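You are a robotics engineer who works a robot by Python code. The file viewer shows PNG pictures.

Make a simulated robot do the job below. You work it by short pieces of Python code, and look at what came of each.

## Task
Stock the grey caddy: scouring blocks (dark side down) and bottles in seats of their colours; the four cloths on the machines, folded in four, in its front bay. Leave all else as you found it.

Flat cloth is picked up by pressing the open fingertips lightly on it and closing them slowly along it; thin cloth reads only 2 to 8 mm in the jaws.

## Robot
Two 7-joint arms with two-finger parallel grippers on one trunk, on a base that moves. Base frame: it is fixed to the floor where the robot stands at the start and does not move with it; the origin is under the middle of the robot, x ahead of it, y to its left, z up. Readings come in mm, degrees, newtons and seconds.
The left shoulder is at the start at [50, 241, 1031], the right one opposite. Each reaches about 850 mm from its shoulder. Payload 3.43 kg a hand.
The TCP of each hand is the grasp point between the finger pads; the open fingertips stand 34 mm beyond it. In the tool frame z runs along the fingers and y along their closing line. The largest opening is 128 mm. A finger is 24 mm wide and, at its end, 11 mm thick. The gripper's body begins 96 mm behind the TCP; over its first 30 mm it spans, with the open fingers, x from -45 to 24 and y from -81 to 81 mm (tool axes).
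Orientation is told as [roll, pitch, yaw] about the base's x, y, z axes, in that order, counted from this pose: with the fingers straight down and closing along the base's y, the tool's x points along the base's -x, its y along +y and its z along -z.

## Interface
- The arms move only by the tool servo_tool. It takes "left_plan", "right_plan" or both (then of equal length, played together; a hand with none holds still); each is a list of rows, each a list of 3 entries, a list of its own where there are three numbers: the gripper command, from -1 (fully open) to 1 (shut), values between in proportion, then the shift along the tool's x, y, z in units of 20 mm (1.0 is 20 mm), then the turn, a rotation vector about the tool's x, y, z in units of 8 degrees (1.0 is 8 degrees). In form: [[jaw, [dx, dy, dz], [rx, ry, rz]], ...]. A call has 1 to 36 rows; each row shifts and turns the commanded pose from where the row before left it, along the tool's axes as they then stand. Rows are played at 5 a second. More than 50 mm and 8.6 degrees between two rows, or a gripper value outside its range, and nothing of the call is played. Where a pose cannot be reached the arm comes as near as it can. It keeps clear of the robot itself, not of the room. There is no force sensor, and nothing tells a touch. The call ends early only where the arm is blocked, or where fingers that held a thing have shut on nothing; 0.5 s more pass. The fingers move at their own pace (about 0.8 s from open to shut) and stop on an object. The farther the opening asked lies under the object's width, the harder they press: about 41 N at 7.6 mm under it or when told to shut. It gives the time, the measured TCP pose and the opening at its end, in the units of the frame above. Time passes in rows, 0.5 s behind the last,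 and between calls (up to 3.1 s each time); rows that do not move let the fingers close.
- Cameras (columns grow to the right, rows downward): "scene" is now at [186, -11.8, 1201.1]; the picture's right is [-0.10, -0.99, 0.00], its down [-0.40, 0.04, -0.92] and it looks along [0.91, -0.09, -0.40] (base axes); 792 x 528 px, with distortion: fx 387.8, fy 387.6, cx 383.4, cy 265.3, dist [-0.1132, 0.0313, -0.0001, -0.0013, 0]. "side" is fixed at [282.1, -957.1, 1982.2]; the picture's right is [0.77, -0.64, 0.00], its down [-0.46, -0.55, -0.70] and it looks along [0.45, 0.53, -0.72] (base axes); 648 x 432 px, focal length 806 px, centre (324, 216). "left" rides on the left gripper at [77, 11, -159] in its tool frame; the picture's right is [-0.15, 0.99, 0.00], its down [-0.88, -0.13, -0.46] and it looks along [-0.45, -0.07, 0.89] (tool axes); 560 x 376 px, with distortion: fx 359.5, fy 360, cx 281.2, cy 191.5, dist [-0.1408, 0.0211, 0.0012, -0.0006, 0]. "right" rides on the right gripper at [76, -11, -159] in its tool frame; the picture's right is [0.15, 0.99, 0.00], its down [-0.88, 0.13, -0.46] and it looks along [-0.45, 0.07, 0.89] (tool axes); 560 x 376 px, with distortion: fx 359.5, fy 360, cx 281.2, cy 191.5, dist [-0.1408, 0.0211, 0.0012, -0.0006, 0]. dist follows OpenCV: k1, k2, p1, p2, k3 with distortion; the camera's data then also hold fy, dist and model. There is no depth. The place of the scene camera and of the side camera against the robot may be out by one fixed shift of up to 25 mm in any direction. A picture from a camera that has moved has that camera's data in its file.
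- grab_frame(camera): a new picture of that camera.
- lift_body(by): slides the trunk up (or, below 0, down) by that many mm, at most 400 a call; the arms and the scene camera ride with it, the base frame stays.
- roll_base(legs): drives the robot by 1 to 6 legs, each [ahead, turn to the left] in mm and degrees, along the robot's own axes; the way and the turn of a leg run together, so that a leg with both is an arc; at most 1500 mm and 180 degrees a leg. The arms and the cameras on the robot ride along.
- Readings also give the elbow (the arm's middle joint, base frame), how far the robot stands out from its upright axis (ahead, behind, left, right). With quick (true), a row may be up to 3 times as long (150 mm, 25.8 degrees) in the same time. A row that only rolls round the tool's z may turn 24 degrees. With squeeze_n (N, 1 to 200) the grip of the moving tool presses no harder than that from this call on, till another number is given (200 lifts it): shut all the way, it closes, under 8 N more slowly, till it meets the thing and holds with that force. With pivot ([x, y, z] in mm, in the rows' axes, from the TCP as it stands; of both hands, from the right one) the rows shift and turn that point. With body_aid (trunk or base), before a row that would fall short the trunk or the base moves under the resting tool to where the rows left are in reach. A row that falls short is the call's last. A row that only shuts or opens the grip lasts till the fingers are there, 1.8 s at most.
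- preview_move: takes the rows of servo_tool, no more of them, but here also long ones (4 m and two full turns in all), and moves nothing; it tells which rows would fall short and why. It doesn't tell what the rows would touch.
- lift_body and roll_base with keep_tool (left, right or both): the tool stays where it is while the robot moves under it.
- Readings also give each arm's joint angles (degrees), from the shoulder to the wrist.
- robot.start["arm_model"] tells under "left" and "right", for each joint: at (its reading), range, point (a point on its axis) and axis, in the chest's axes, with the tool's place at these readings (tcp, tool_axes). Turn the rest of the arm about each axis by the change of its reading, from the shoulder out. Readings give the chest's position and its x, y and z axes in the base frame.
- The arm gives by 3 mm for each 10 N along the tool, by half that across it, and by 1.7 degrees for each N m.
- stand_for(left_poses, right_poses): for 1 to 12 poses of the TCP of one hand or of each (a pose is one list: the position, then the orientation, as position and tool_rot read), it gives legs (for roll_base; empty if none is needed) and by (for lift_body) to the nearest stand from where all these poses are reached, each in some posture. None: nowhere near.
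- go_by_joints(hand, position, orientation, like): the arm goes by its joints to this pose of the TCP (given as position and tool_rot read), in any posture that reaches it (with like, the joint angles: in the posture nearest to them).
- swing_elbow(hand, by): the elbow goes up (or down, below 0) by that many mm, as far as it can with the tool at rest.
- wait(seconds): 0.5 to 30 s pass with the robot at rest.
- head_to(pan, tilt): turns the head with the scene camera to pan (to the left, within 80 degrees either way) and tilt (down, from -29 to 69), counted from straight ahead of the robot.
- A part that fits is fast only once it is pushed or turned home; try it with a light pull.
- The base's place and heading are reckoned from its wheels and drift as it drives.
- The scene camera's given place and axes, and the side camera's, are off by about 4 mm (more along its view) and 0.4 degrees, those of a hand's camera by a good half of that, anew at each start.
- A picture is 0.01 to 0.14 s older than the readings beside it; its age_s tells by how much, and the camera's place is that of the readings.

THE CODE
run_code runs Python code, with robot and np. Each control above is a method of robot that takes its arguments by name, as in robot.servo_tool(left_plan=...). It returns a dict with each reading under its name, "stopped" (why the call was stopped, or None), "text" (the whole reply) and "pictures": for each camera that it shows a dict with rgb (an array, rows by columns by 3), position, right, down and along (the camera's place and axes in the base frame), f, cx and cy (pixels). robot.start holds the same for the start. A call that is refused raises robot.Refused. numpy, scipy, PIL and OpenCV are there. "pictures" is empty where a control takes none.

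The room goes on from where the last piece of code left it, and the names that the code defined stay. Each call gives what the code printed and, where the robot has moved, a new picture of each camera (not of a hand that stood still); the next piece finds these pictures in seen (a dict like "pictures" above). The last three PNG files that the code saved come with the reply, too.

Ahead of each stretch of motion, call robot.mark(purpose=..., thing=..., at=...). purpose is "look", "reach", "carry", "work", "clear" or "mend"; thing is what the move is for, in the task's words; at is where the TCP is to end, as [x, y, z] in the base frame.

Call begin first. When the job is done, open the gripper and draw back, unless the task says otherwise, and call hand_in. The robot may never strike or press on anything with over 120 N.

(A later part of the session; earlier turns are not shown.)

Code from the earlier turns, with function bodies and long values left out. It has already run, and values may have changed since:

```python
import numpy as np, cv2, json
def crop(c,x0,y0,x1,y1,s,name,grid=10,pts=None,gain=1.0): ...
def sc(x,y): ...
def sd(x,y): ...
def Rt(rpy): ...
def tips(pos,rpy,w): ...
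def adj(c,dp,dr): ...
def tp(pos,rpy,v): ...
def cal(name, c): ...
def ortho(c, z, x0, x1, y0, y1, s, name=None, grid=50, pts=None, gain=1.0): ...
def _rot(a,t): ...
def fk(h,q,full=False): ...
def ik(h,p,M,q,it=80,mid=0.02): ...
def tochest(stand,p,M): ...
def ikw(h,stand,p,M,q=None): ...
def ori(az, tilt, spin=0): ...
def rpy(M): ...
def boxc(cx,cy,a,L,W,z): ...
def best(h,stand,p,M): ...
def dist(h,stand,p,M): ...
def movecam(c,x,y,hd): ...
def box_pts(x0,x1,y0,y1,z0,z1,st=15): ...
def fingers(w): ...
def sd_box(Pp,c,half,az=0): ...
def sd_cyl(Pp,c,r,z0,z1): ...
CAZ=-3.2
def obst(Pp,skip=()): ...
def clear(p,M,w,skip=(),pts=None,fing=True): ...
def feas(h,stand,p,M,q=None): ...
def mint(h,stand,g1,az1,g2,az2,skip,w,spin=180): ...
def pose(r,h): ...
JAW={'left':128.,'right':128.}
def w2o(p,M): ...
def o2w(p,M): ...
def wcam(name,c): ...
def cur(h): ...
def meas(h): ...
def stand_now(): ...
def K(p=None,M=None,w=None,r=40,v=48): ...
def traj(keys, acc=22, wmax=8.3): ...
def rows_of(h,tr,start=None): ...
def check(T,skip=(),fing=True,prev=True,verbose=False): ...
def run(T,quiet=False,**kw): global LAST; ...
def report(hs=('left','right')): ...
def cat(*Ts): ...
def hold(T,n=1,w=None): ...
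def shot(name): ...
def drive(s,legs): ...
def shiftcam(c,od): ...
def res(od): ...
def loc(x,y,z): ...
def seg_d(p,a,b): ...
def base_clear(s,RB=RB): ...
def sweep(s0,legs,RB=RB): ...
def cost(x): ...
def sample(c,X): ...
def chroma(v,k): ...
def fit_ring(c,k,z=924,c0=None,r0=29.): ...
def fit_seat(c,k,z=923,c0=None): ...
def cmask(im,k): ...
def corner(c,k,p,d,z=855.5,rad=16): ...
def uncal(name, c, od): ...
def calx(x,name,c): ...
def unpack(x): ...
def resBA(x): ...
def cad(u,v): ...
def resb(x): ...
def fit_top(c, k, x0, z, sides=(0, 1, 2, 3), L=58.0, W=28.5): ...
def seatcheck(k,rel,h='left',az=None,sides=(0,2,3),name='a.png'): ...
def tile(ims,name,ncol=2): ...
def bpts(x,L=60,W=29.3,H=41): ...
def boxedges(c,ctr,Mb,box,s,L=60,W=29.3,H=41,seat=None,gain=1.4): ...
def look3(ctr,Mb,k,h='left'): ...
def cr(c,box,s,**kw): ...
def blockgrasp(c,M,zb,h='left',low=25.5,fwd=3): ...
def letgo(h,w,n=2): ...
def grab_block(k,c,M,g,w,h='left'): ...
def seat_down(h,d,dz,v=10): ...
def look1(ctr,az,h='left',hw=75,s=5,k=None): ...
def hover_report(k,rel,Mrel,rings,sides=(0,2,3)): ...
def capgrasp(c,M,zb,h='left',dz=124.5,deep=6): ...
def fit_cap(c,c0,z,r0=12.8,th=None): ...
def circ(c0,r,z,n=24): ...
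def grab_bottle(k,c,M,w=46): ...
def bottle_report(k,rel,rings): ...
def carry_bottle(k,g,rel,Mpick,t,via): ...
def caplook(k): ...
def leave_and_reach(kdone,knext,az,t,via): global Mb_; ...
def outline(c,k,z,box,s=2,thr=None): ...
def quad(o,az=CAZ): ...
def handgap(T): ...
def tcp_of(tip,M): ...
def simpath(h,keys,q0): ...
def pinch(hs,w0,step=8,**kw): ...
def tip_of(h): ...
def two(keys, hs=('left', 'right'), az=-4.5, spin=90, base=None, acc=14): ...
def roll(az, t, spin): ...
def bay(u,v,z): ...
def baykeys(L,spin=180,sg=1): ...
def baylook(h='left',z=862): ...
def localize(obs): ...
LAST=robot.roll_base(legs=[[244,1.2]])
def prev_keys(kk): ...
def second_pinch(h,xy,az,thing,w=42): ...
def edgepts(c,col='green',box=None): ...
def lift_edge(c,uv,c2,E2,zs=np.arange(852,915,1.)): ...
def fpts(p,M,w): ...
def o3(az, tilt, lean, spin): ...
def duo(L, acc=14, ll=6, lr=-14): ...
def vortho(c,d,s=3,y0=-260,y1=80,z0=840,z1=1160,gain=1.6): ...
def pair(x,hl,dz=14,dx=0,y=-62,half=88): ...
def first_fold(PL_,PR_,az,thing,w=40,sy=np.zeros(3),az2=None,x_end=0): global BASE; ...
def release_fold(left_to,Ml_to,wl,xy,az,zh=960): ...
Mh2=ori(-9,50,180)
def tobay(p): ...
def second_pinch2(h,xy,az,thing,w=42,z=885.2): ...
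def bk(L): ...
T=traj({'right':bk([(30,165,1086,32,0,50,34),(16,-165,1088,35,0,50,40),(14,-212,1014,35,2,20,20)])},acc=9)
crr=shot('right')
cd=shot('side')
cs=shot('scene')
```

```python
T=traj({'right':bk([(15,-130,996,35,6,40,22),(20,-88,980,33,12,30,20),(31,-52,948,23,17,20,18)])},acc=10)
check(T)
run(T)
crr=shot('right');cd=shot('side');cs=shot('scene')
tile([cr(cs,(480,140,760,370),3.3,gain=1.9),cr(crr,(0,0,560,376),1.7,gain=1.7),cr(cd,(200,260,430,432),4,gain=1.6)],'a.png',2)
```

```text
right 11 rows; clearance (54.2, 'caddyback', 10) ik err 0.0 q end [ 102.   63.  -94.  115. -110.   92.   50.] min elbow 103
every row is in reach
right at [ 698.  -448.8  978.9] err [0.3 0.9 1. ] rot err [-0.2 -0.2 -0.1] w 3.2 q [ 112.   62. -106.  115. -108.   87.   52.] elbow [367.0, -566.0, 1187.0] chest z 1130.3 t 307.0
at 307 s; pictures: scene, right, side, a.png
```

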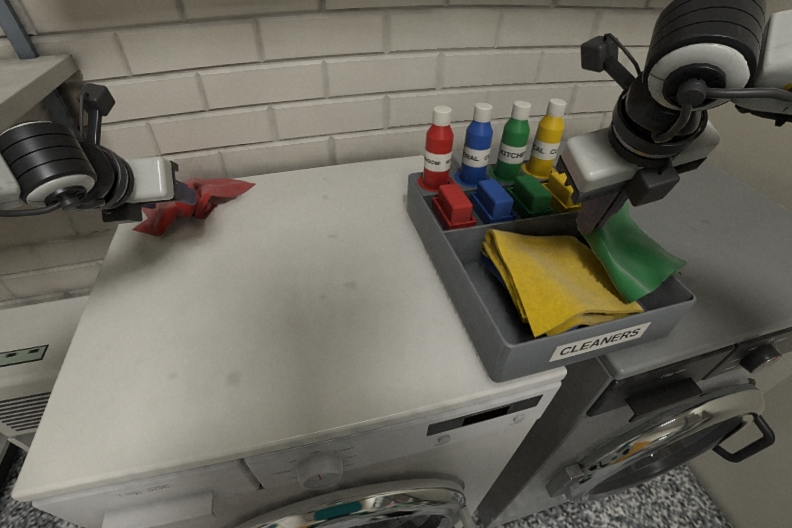

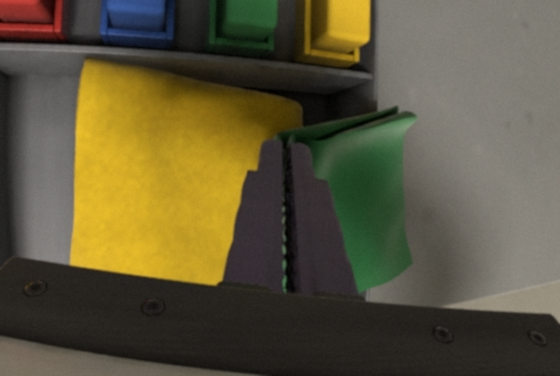

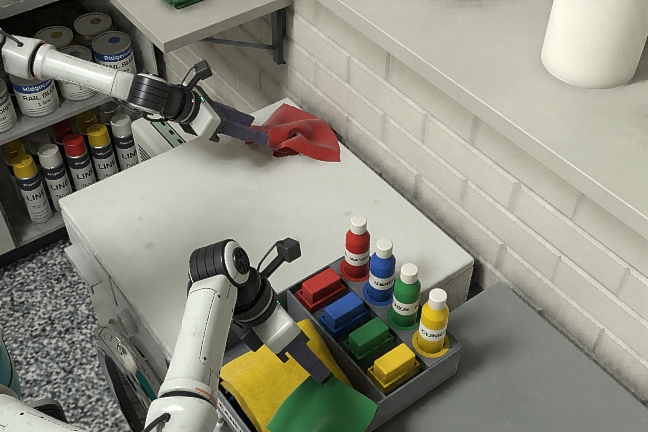

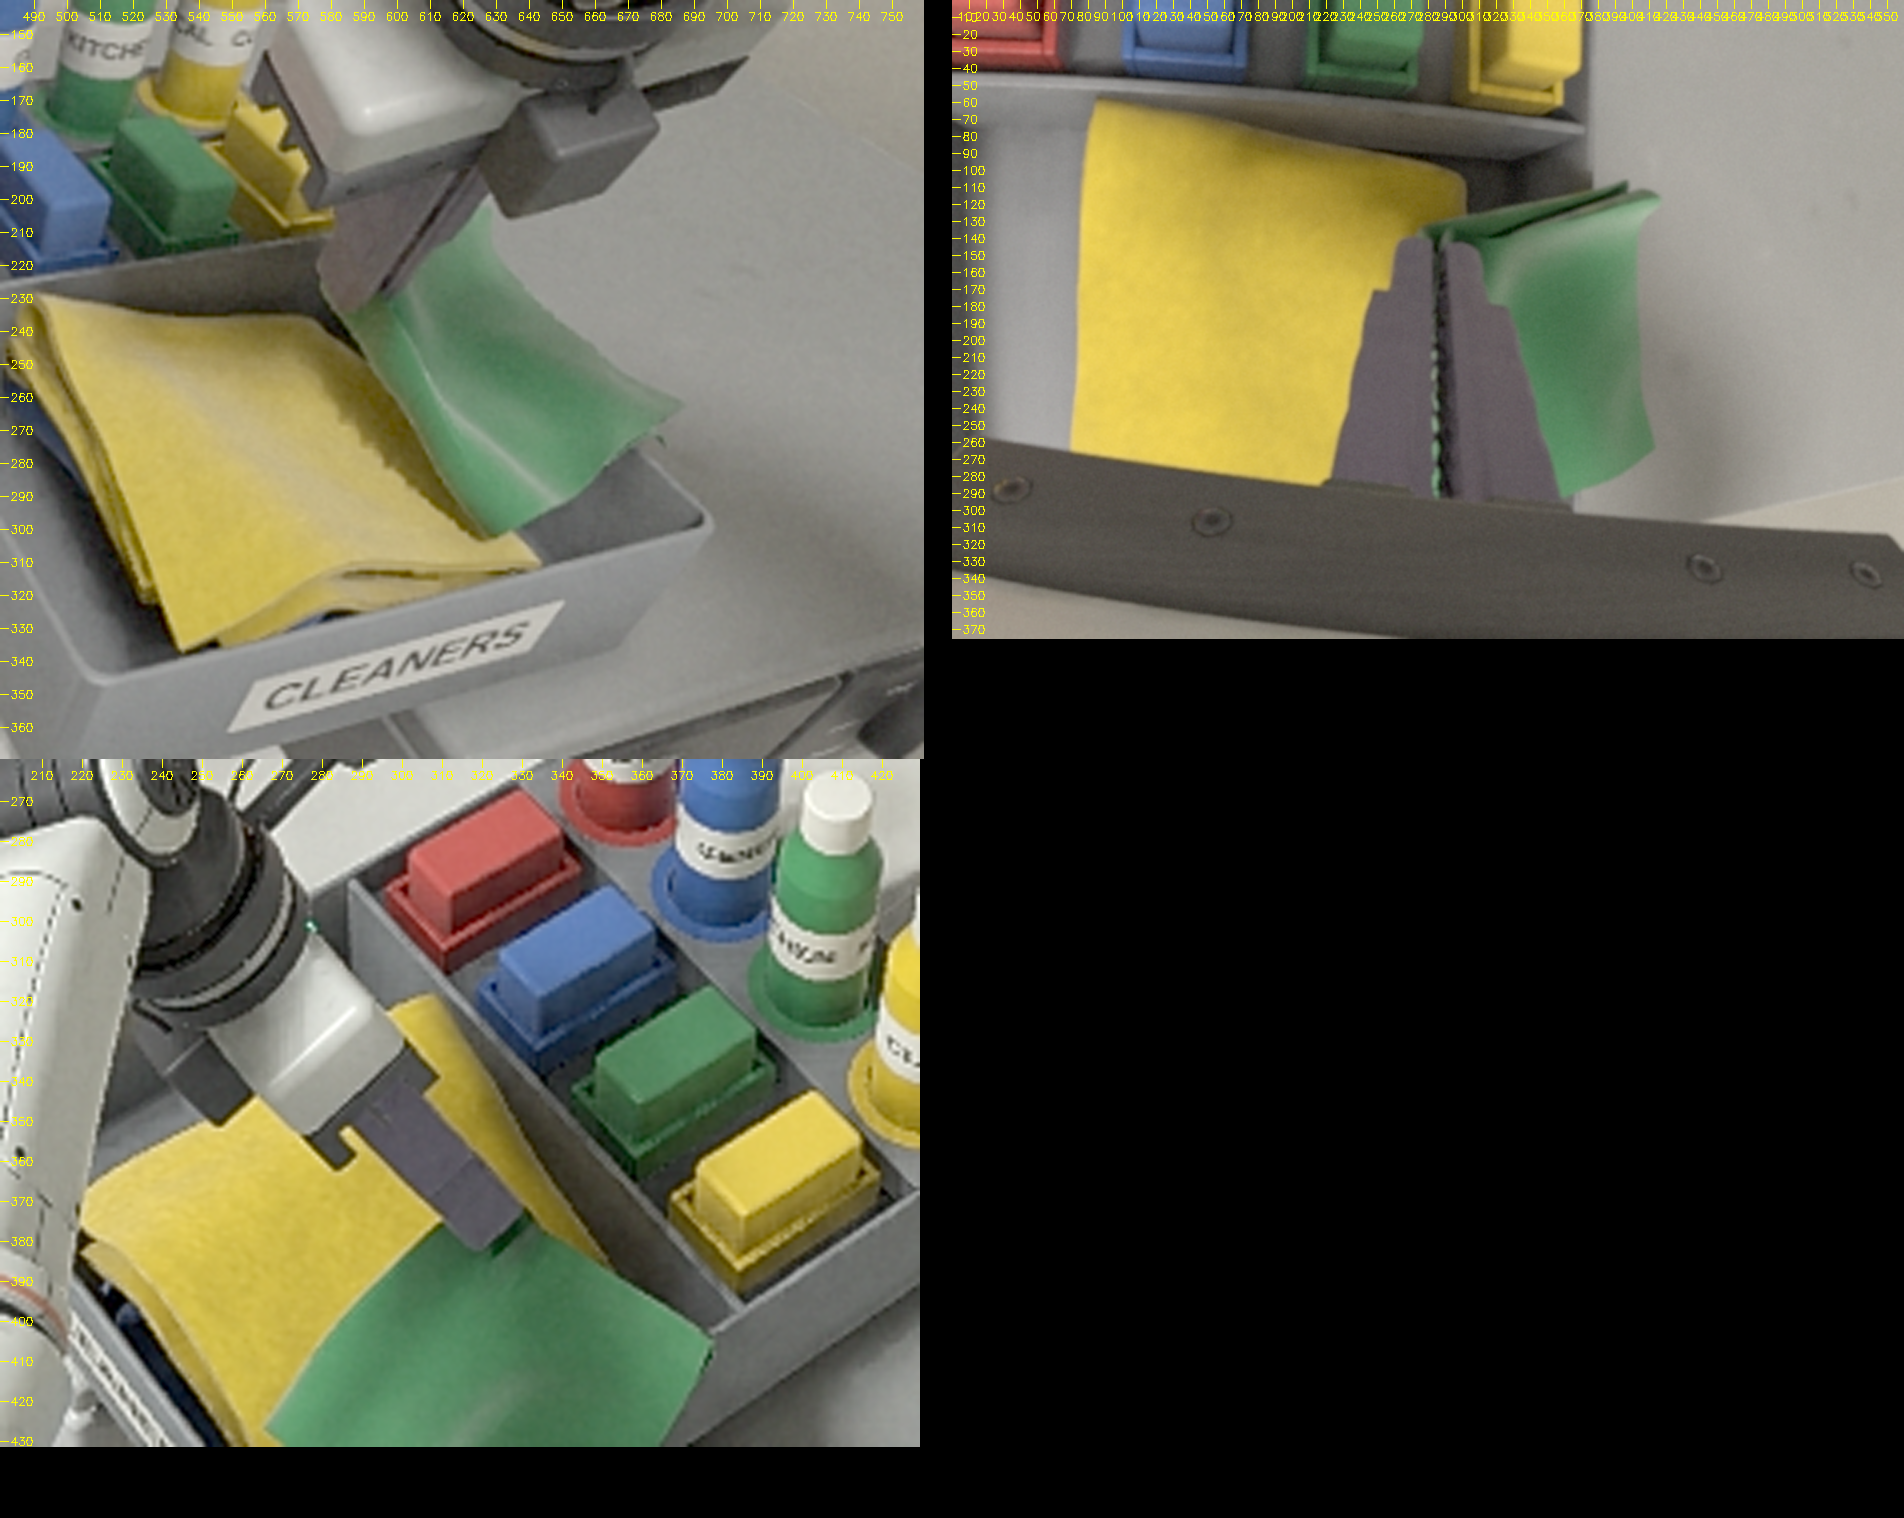

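```python
T=traj({'right':bk([(40,-26,930,11,22,20,16),(47,16,917,-2,24,20,14)])},acc=10)
check(T)
run(T)
baylook('right',z=902)
```

```text
right 11 rows; clearance (31.8, 'caddyback', 10) ik err 0.0 q end [ 107.   31. -110.   84.  -90.  100.   44.] min elbow 84
every row is in reach
right at [ 731.4 -379.   949.5] err [-0.   0.6  1.5] rot err [ 0.1 -0.4  0.1] w 3.2 q [ 105.   32. -106.   85.  -92.  102.   45.] elbow [491.0, -467.0, 1195.0] chest z 1130.3 t 309.8
at 310 s; pictures: scene, right, side, a.png
```

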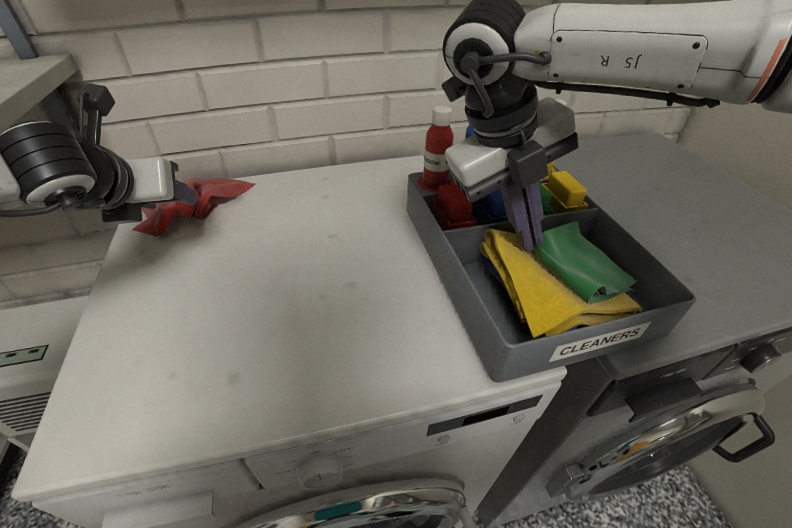

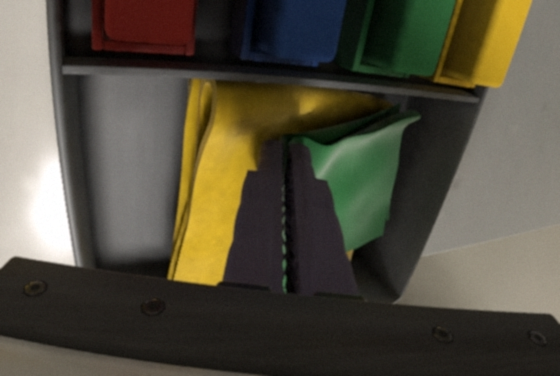

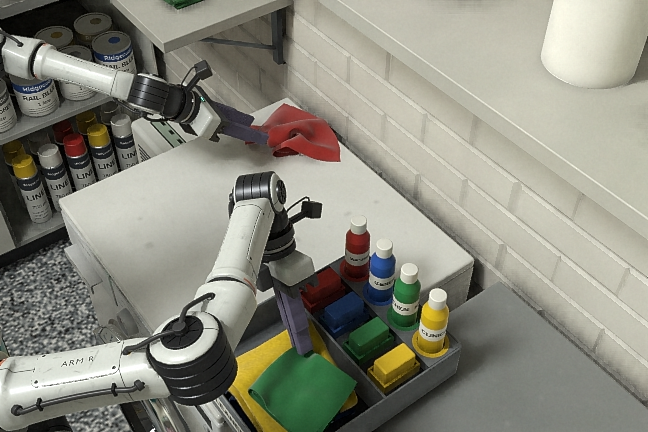

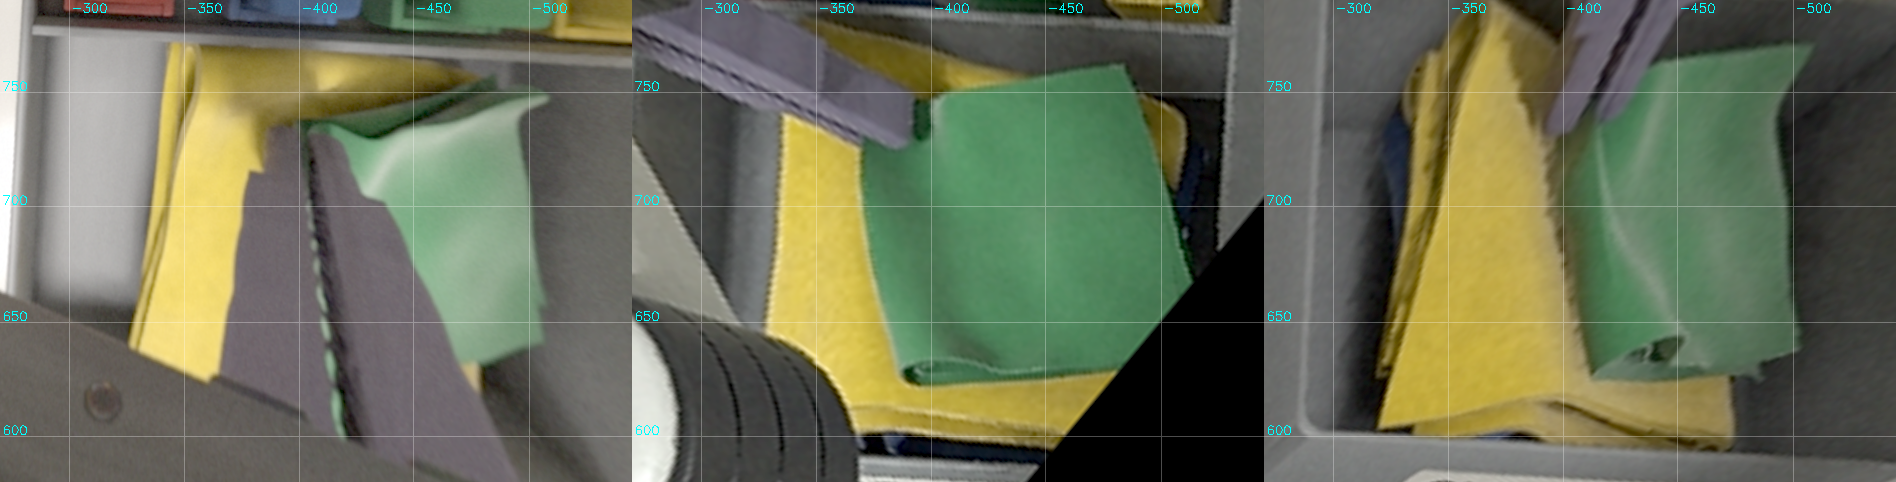

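```python
crr=shot('right');cd=shot('side');cs=shot('scene')
tile([cr(cs,(490,200,670,340),5.2,gain=1.9),cr(cd,(220,320,380,432),5.8,gain=1.7),cr(crr,(230,70,450,280),3.6,gain=1.9)],'a.png',2)
```

```text
at 310 s; pictures: a.png
```

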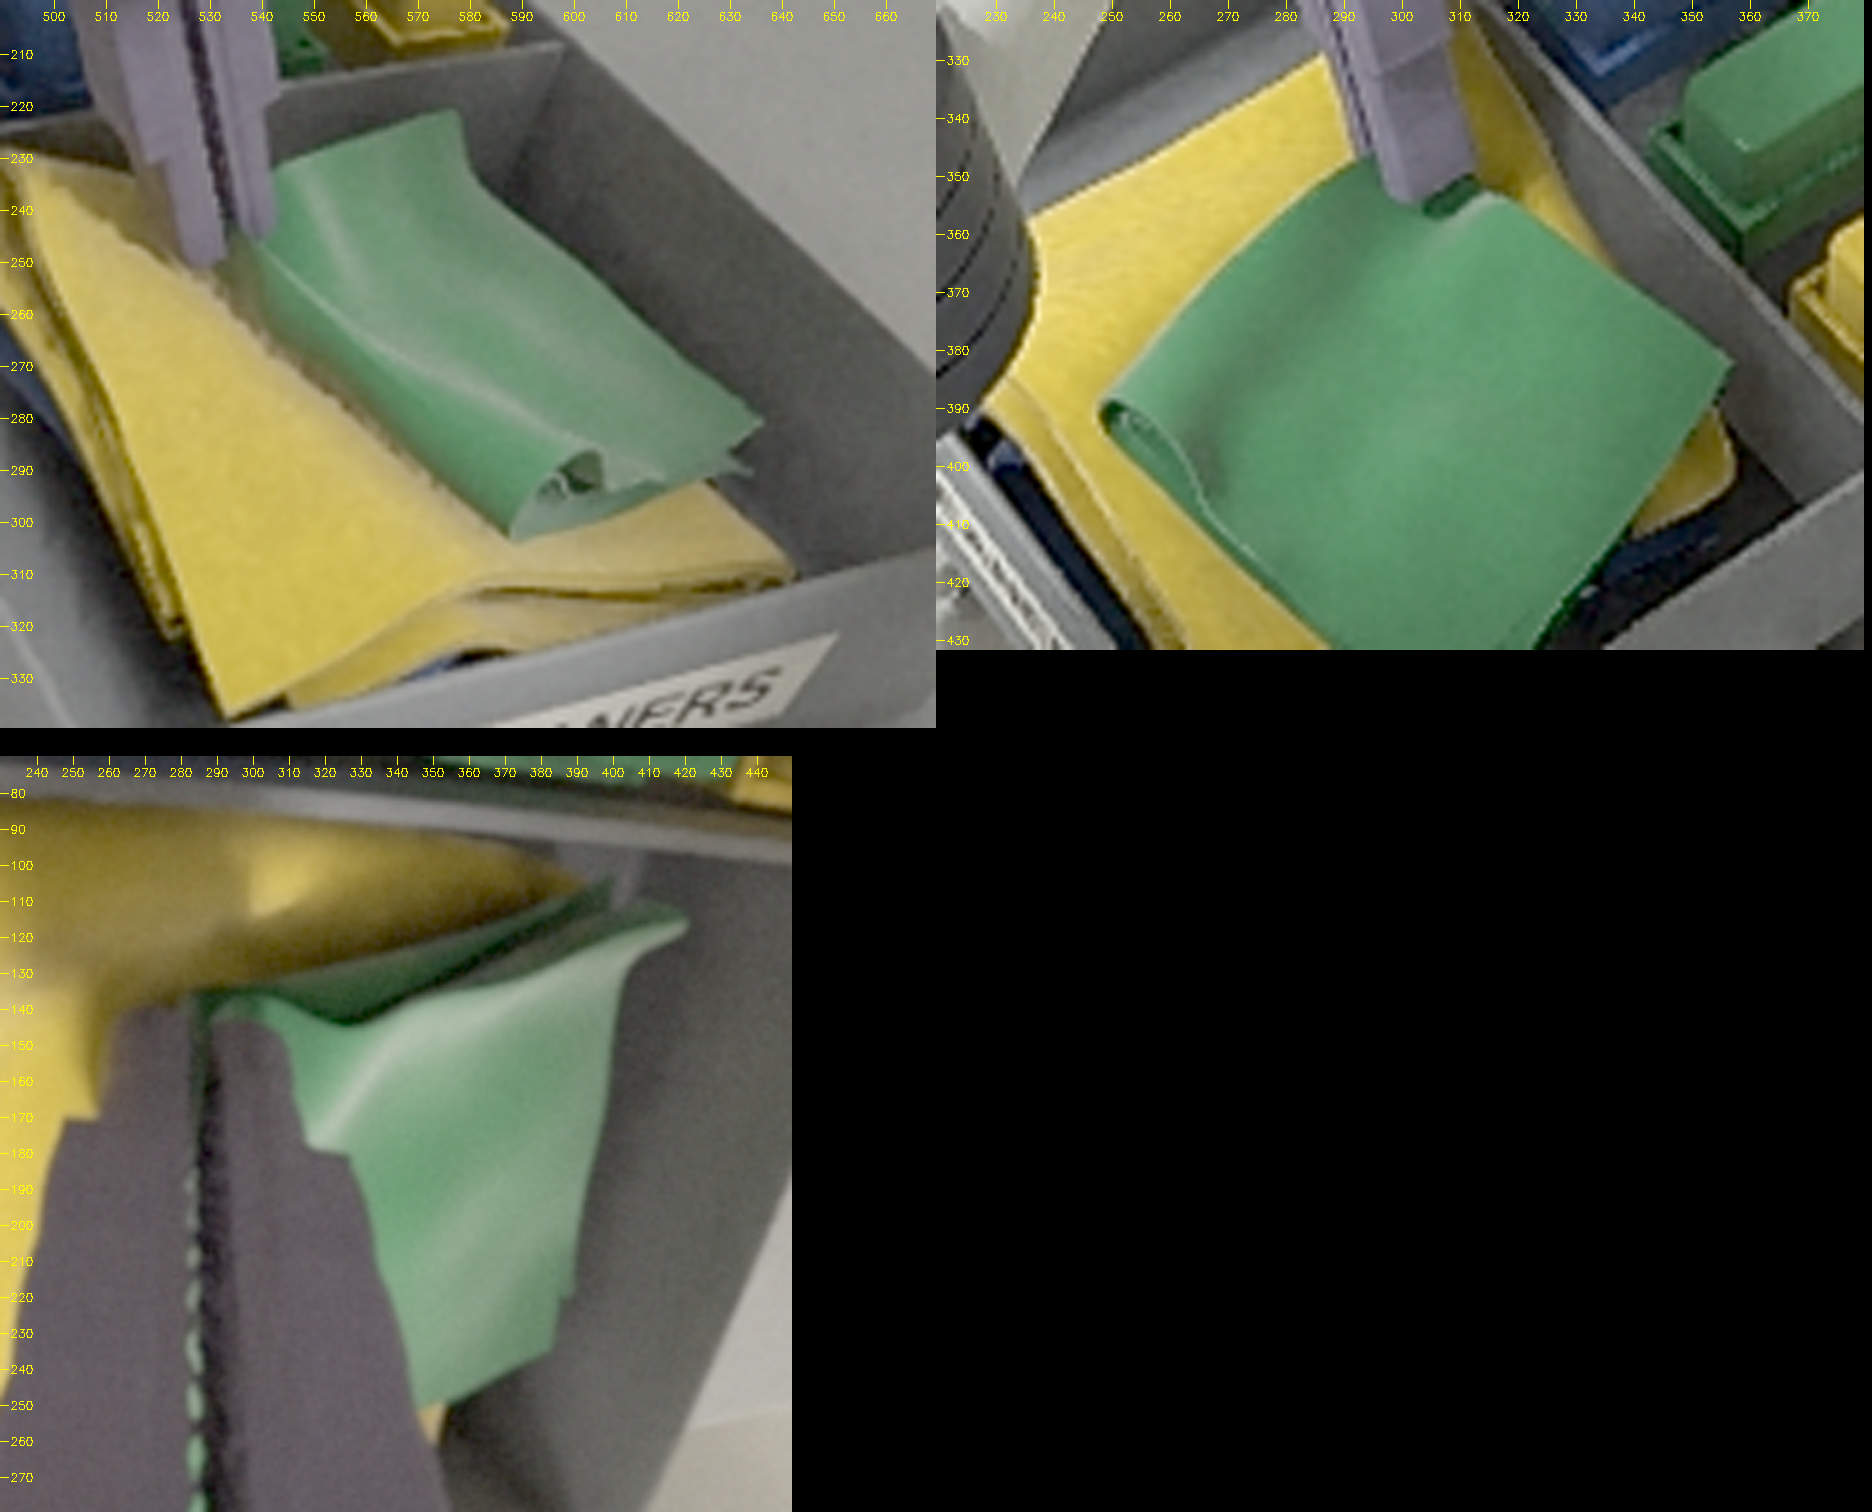

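```python
T=traj({'right':bk([(48,32,915,-3,36,10,12)])},acc=10)
p,M,_=T['right'][-1];yu=M[:,1]*np.sign(M[2,1])
T=cat(T,{'right':[(p,M,24),(p+5*yu,M,24),(p+10*yu,M,24)]})
check(T)
robot.mark(purpose='carry',thing='green cloth, into the front bay',at=w2o(p,M)[0].tolist())
run(T)
p,M=cur('right')
Mw=ori(-20,8,180)
T=traj({'right':[K(p-42*M[:,2],M,r=25,v=20),K([745,-300,1040],Mw,w=40,v=40)]},acc=12)
check(T)
robot.mark(purpose='clear',thing='green cloth',at=w2o(np.array([745,-300,1040.]),Mw)[0].tolist())
run(T)
crr=shot('right');cd=shot('side');cs=shot('scene')
tile([cr(cs,(470,190,670,350),4.6,gain=1.9),cr(cd,(210,310,380,432),5.4,gain=1.7),cr(crr,(280,40,560,300),3.2,gain=1.9)],'a.png',2)
```

```text
right 10 rows; clearance (30.5, 'caddyback', 6) ik err 0.0 q end [ 109.   21. -118.   81.  -90.  102.   48.] min elbow 81
every row is in reach
right at [ 733.9 -364.8  949.5] err [0.1 0.9 1.2] rot err [ 0.1 -0.1  0.1] w 24.2 q [ 107.   22. -115.   81.  -92.  104.   48.] elbow [517.0, -420.0, 1211.0] chest z 1131.1 t 312.5
right 10 rows; clearance (30.5, 'caddyback', 0) ik err 0.0 q end [ 117.   35. -103.   87.  -76.   90.   63.] min elbow 79
every row is in reach
right at [ 745.  -299.4 1041.8] err [0.  0.6 1.8] rot err [-0.2 -0.2 -0.1] w 39.2 q [ 116.   35. -102.   87.  -76.   91.   63.] elbow [466.0, -475.0, 1243.9] chest z 1130.2 t 314.9
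at 315 s; pictures: scene, right, side, a.png
```

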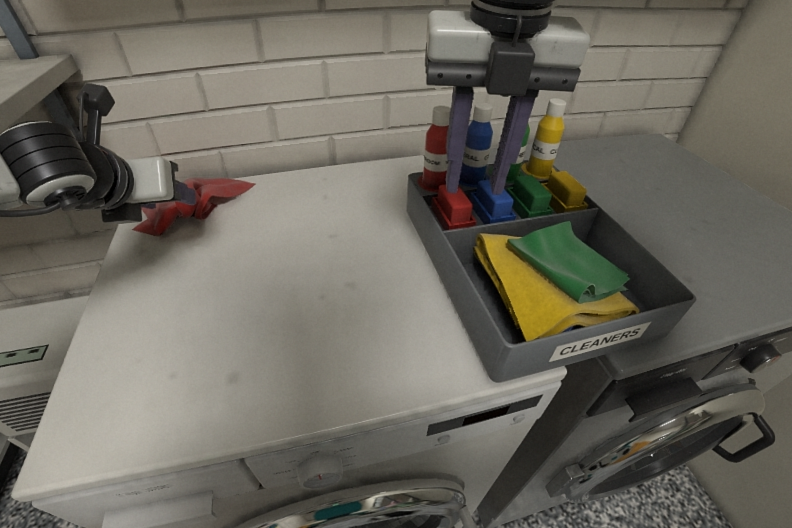

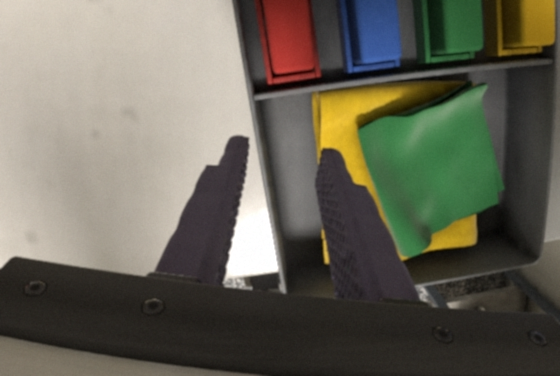

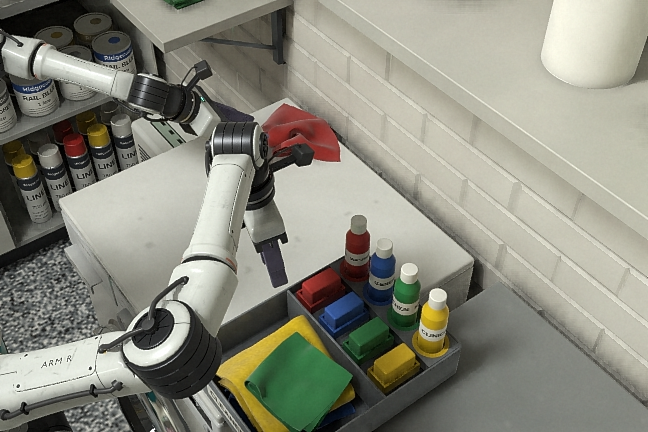

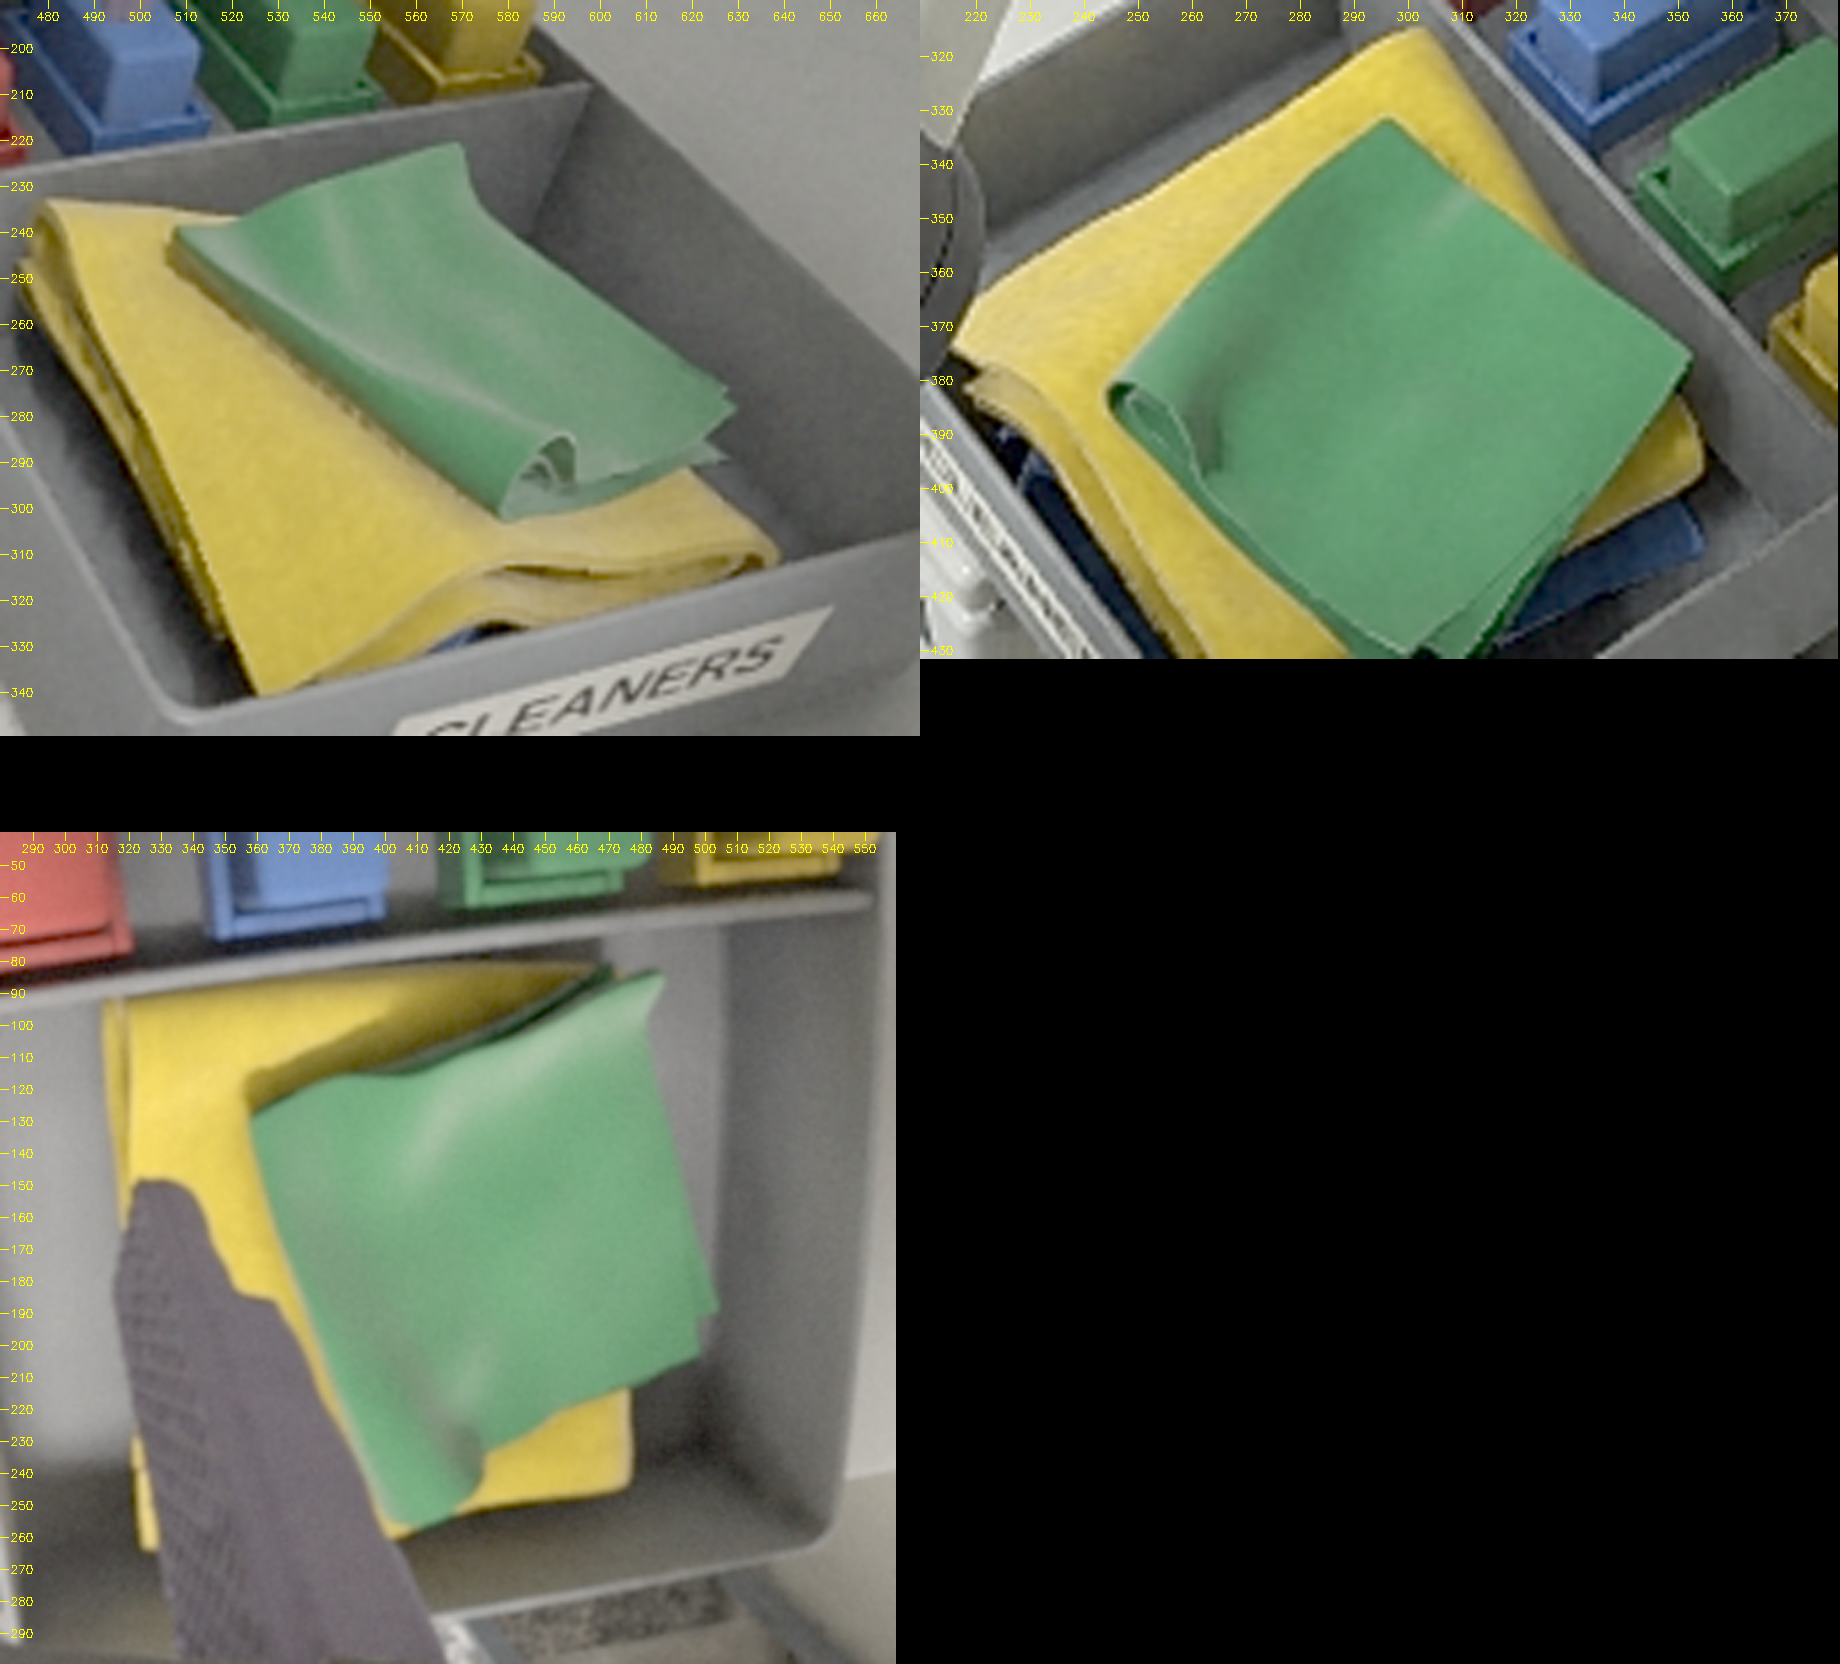

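```python
tipr=np.array([1040,69.5,876.]);g2=tcp_of(tipr,Mh2)
T=traj({'left':[K(g2,Mh2,w=53,v=22)]},acc=14)
check(T)
robot.mark(purpose='reach',thing='red cloth',at=w2o(g2,Mh2)[0].tolist())
if run(T):
    pinch(('left',),53,step=10,squeeze_n=35)
Me=ori(5,38,180);tipe=np.array([742,-58,879.])
T=traj({'left':[K(tcp_of(tipe,Me),Me,v=30)]},acc=10)
check(T);print(handgap({'left':T['left'],'right':[(*cur('right'),40)]*len(T['left'])}))
```

```text
left 4 rows; clearance (14.8, 'table', 3) ik err 0.0 q end [  88.   31. -101.   70. -130.   42.   60.] min elbow 70
every row is in reach
left at [1015.    74.4  898.3] err [0.7 0.8 0.4] rot err [-0.1  0.  -0.2] w 52.2 q [  88.   31. -103.   69. -129.   41.   60.] elbow [602.0, 300.0, 1119.0] chest z 1130.2 t 316.1
left at [1015.    73.9  897.4] err [ 0.7  0.3 -0.5] rot err [-0.1 -0.1 -0.2] w 3.5 q [  88.   31. -103.   69. -130.   41.   60.] elbow [602.0, 300.0, 1118.0] chest z 1130.2 t 323.5
left 13 rows; clearance (14.9, 'table', 0) ik err 0.0 q end [  95.   16. -102.  114. -125.   93.  113.] min elbow 72
every row is in reach
123.0
at 324 s; pictures: scene, left, side
```

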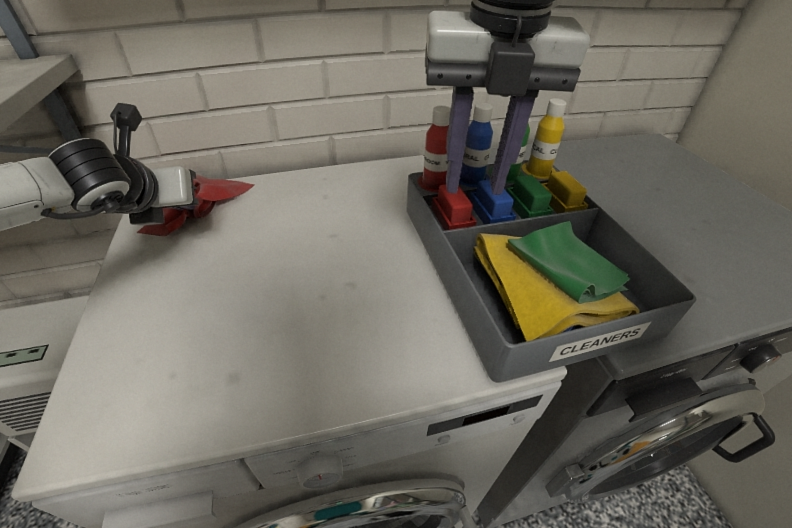

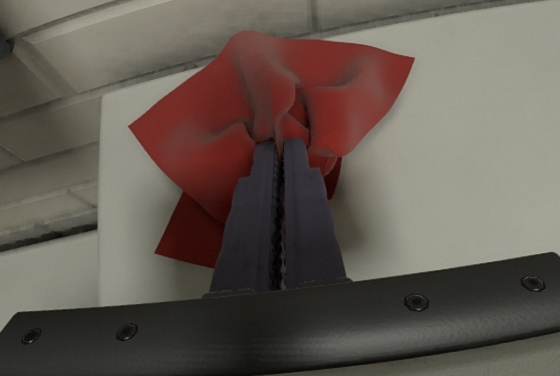

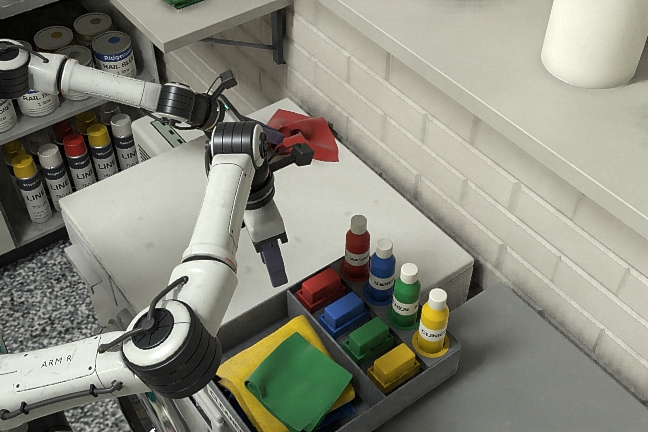

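```python
robot.mark(purpose='carry',thing='red cloth, to the clear part of the top',at=w2o(tcp_of(tipe,Me),Me)[0].tolist())
run(T)
crr=shot('right');cd=shot('side');cs=shot('scene');cl=shot('left')
tile([ortho(c,853,650,920,-220,130,2.3,gain=1.7) for c in (cl,cd,cs,crr)],'a.png',2)
```

```text
left at [721.3 -60.  906.5] err [ 0.2 -0.2  0.7] rot err [ 0.2 -0.1 -0.1] w 3.5 q [  91.   16.  -99.  114. -128.   96.  111.] elbow [620.0, 222.0, 1136.0] chest z 1131.6 t 326.7
at 327 s; pictures: scene, left, side, a.png
```

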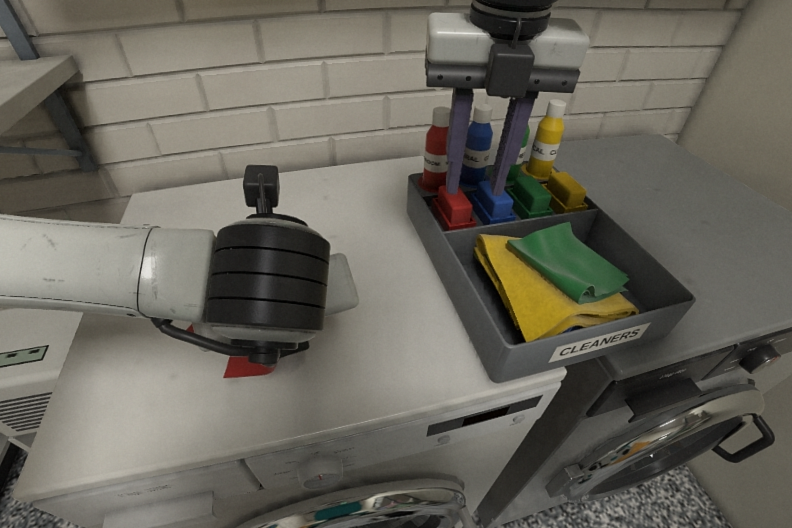

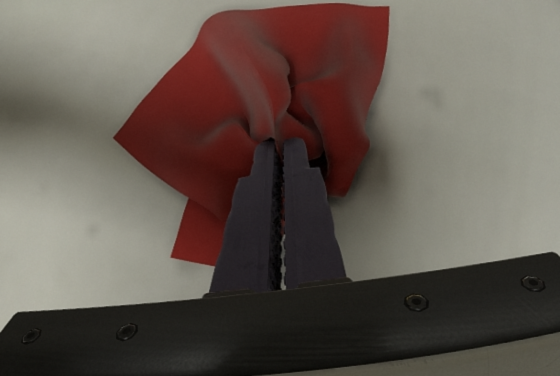

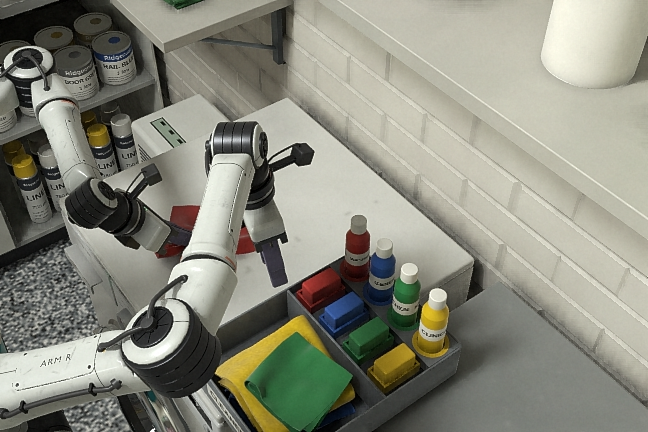

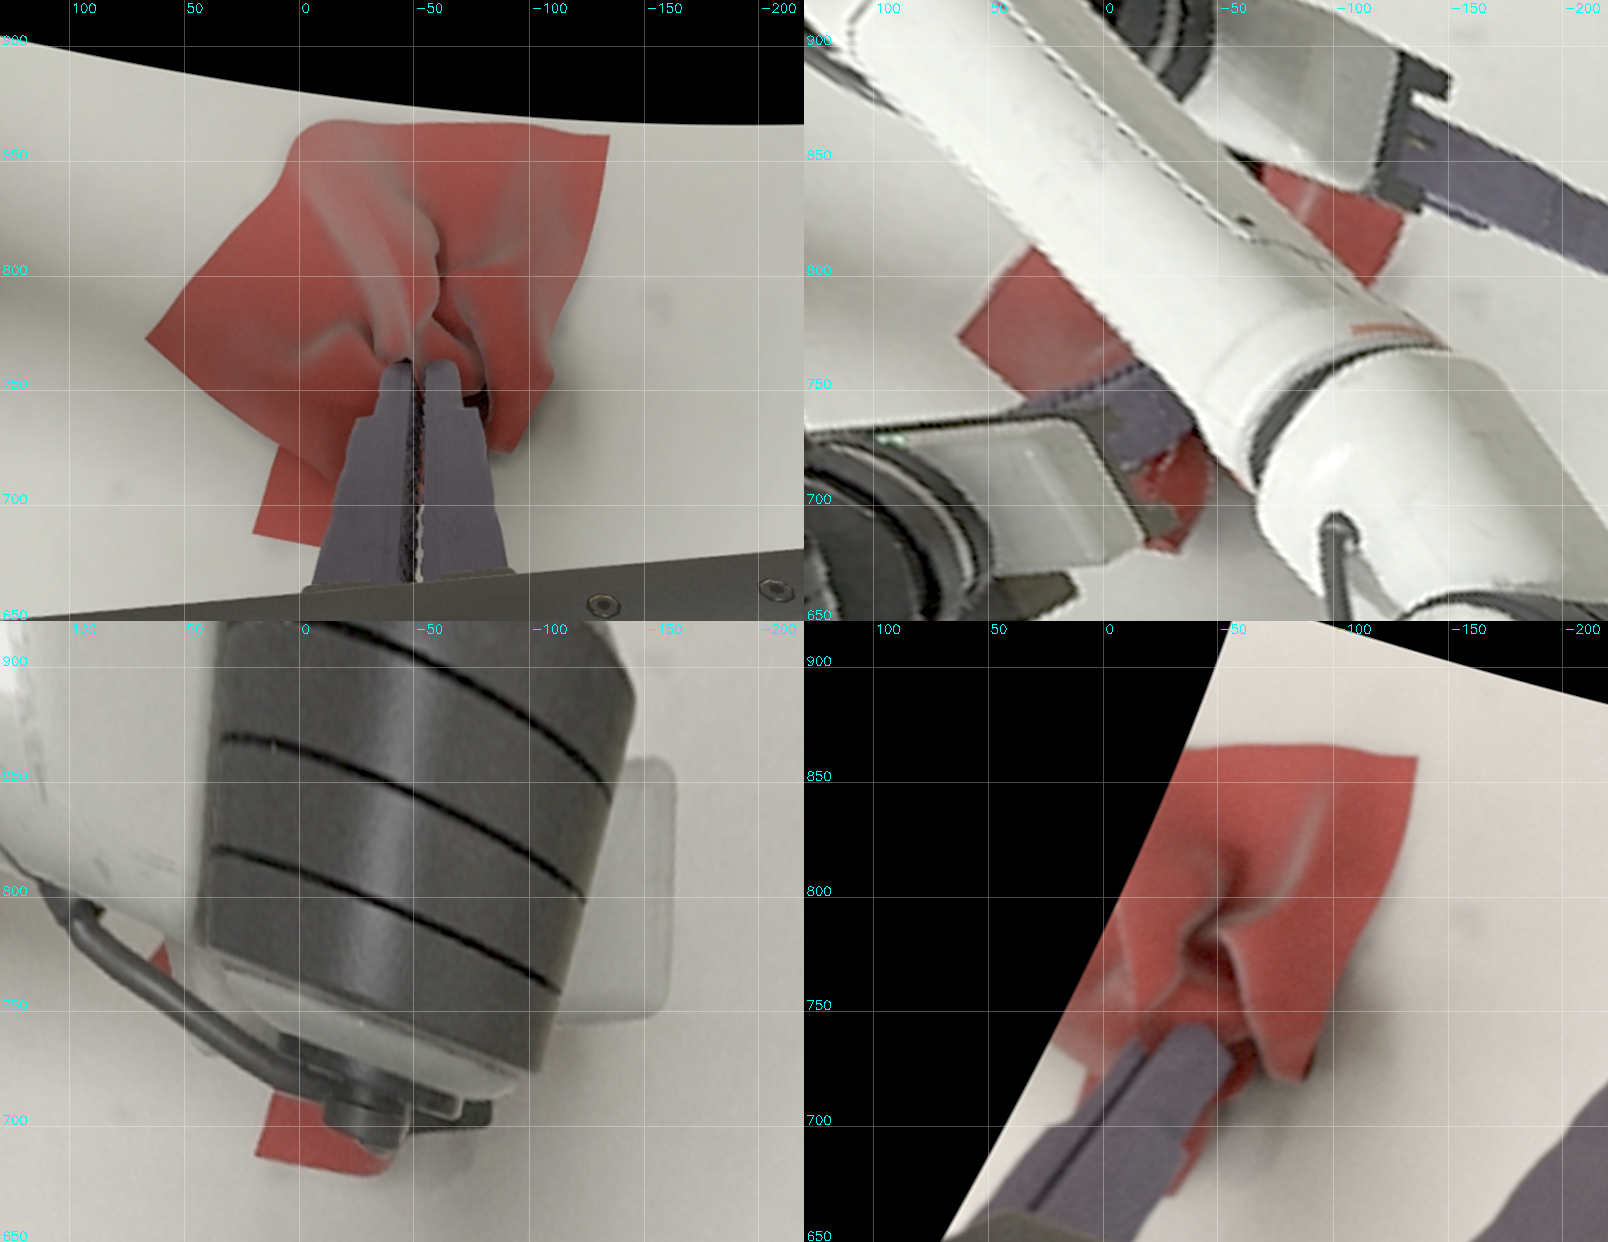

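```python
def cpinch(c,az,side,a=29,b=14):
    f=np.array([np.cos(np.radians(az)),np.sin(np.radians(az))]);l=np.array([-f[1],f[0]])
    return np.r_[np.array(c)-a*f-side*b*l,883.9]
Pl=cpinch((773,66),49,1);Pr=cpinch((861,-136),-7,-1);Ml=ori(49,0,90);Mr=ori(-7,0,90);print(Pl,Pr)
for h,p,M in(('left',Pl,Ml),('right',Pr,Mr)):
    for dz in(0,50):print(h,feas(h,stand_now(),p+[0,0,dz],M,np.array(LAST[h+'_joint angles']))[:2])
print(handgap({'left':[(Pl,Ml,36)],'right':[(Pr,Mr,36)]}))
p0,M0=cur('left');pr0,Mr0=cur('right')
T=cat({'left':[(p0,M0,32)]*3,'right':[(pr0,Mr0,40)]*3})
JAW0=JAW['left'];JAW['left']=32
T2=traj({'left':[K(p0-22*M0[:,2]+[0,4,40],ori(3,34,176),w=36,r=30,v=30),K(Pl+[0,4,58],Ml,w=36,v=40)],'right':[K([765,-262,1022],ori(-20,6,160),w=38),K(Pr+[-4,-6,58],Mr,w=36)]},acc=16)
JAW['left']=JAW0
T=cat(T,T2);check(T);print(handgap(T))
```

```text
[764.5  34.9 883.9] [ 833.9 -118.6  883.9]
left (np.True_, array([ 93.9,  30.9, -97.6,  88.4, -86.5,  84.5,  23.1]))
left (np.True_, array([ 98.5,  30.9, -95.2,  88. , -82.7,  89.4,  22.7]))
right (np.True_, array([  93.9,   -7.4, -105.9,   35.1,  -74.3,   83.8,  131. ]))
right (np.True_, array([  98.8,   -7.7, -105.3,   34.2,  -71.4,   88.2,  130.3]))
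18.0
left 17 rows; clearance (19.6, 'table', 0) ik err 0.0 q end [102.  31. -99.  88. -80.  88.  22.] min elbow 88
right 17 rows; clearance (53.2, 'caddyL', 9) ik err 0.0 q end [ 100.   -5. -104.   38.  -72.   89.  132.] min elbow 38
every row is in reach
28.0
at 327 s; pictures: scene, side
```

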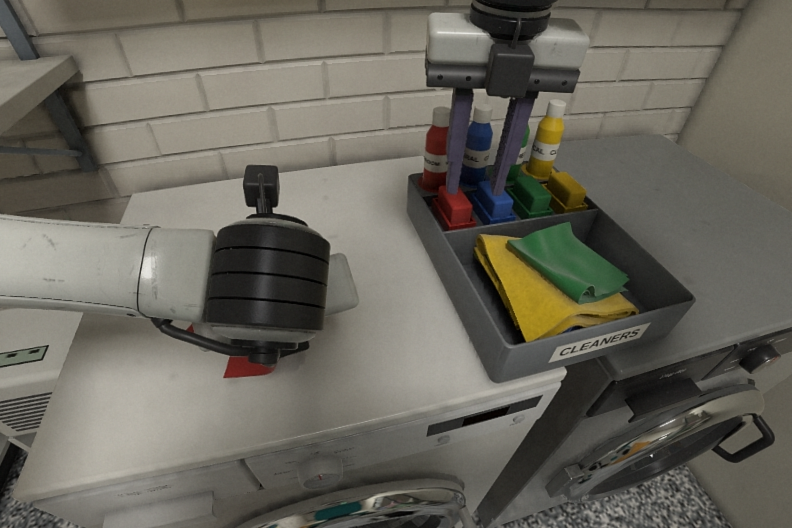

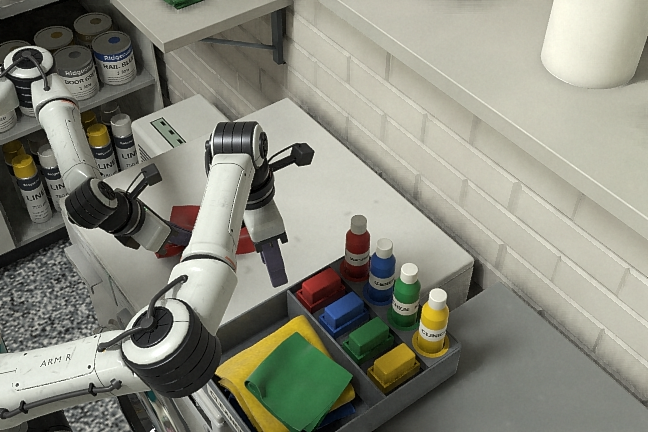

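```python
robot.mark(purpose='reach',thing='red cloth, far corners',at=w2o(Pl,Ml)[0].tolist())
run(T)
crr=shot('right');cd=shot('side');cs=shot('scene');cl=shot('left')
tile([ortho(c,853,660,900,-180,110,2.8,gain=1.7,pts=fpts(Pl,Ml,36)+fpts(Pr,Mr,36)) for c in (cl,crr,cs,cd)],'a.png',2)
```

```text
left at [764.8  38.4 941.4] err [ 0.2 -0.5 -0.5] rot err [-0.1  0.1  0.1] w 35.5 q [ 94.  32. -87.  88. -87.  95.  23.] elbow [601.0, 302.0, 1150.0] chest z 1131.6 t 331.0
right at [ 829.7 -123.3  943.7] err [-0.3  1.2  1.8] rot err [-0.1  0.1 -0.2] w 36.2 q [ 101.   -6. -107.   37.  -69.   88.  131.] elbow [554.0, -272.0, 1183.0] chest z 1131.6 t 331.0
at 331 s; pictures: scene, right, left, side, a.png
```

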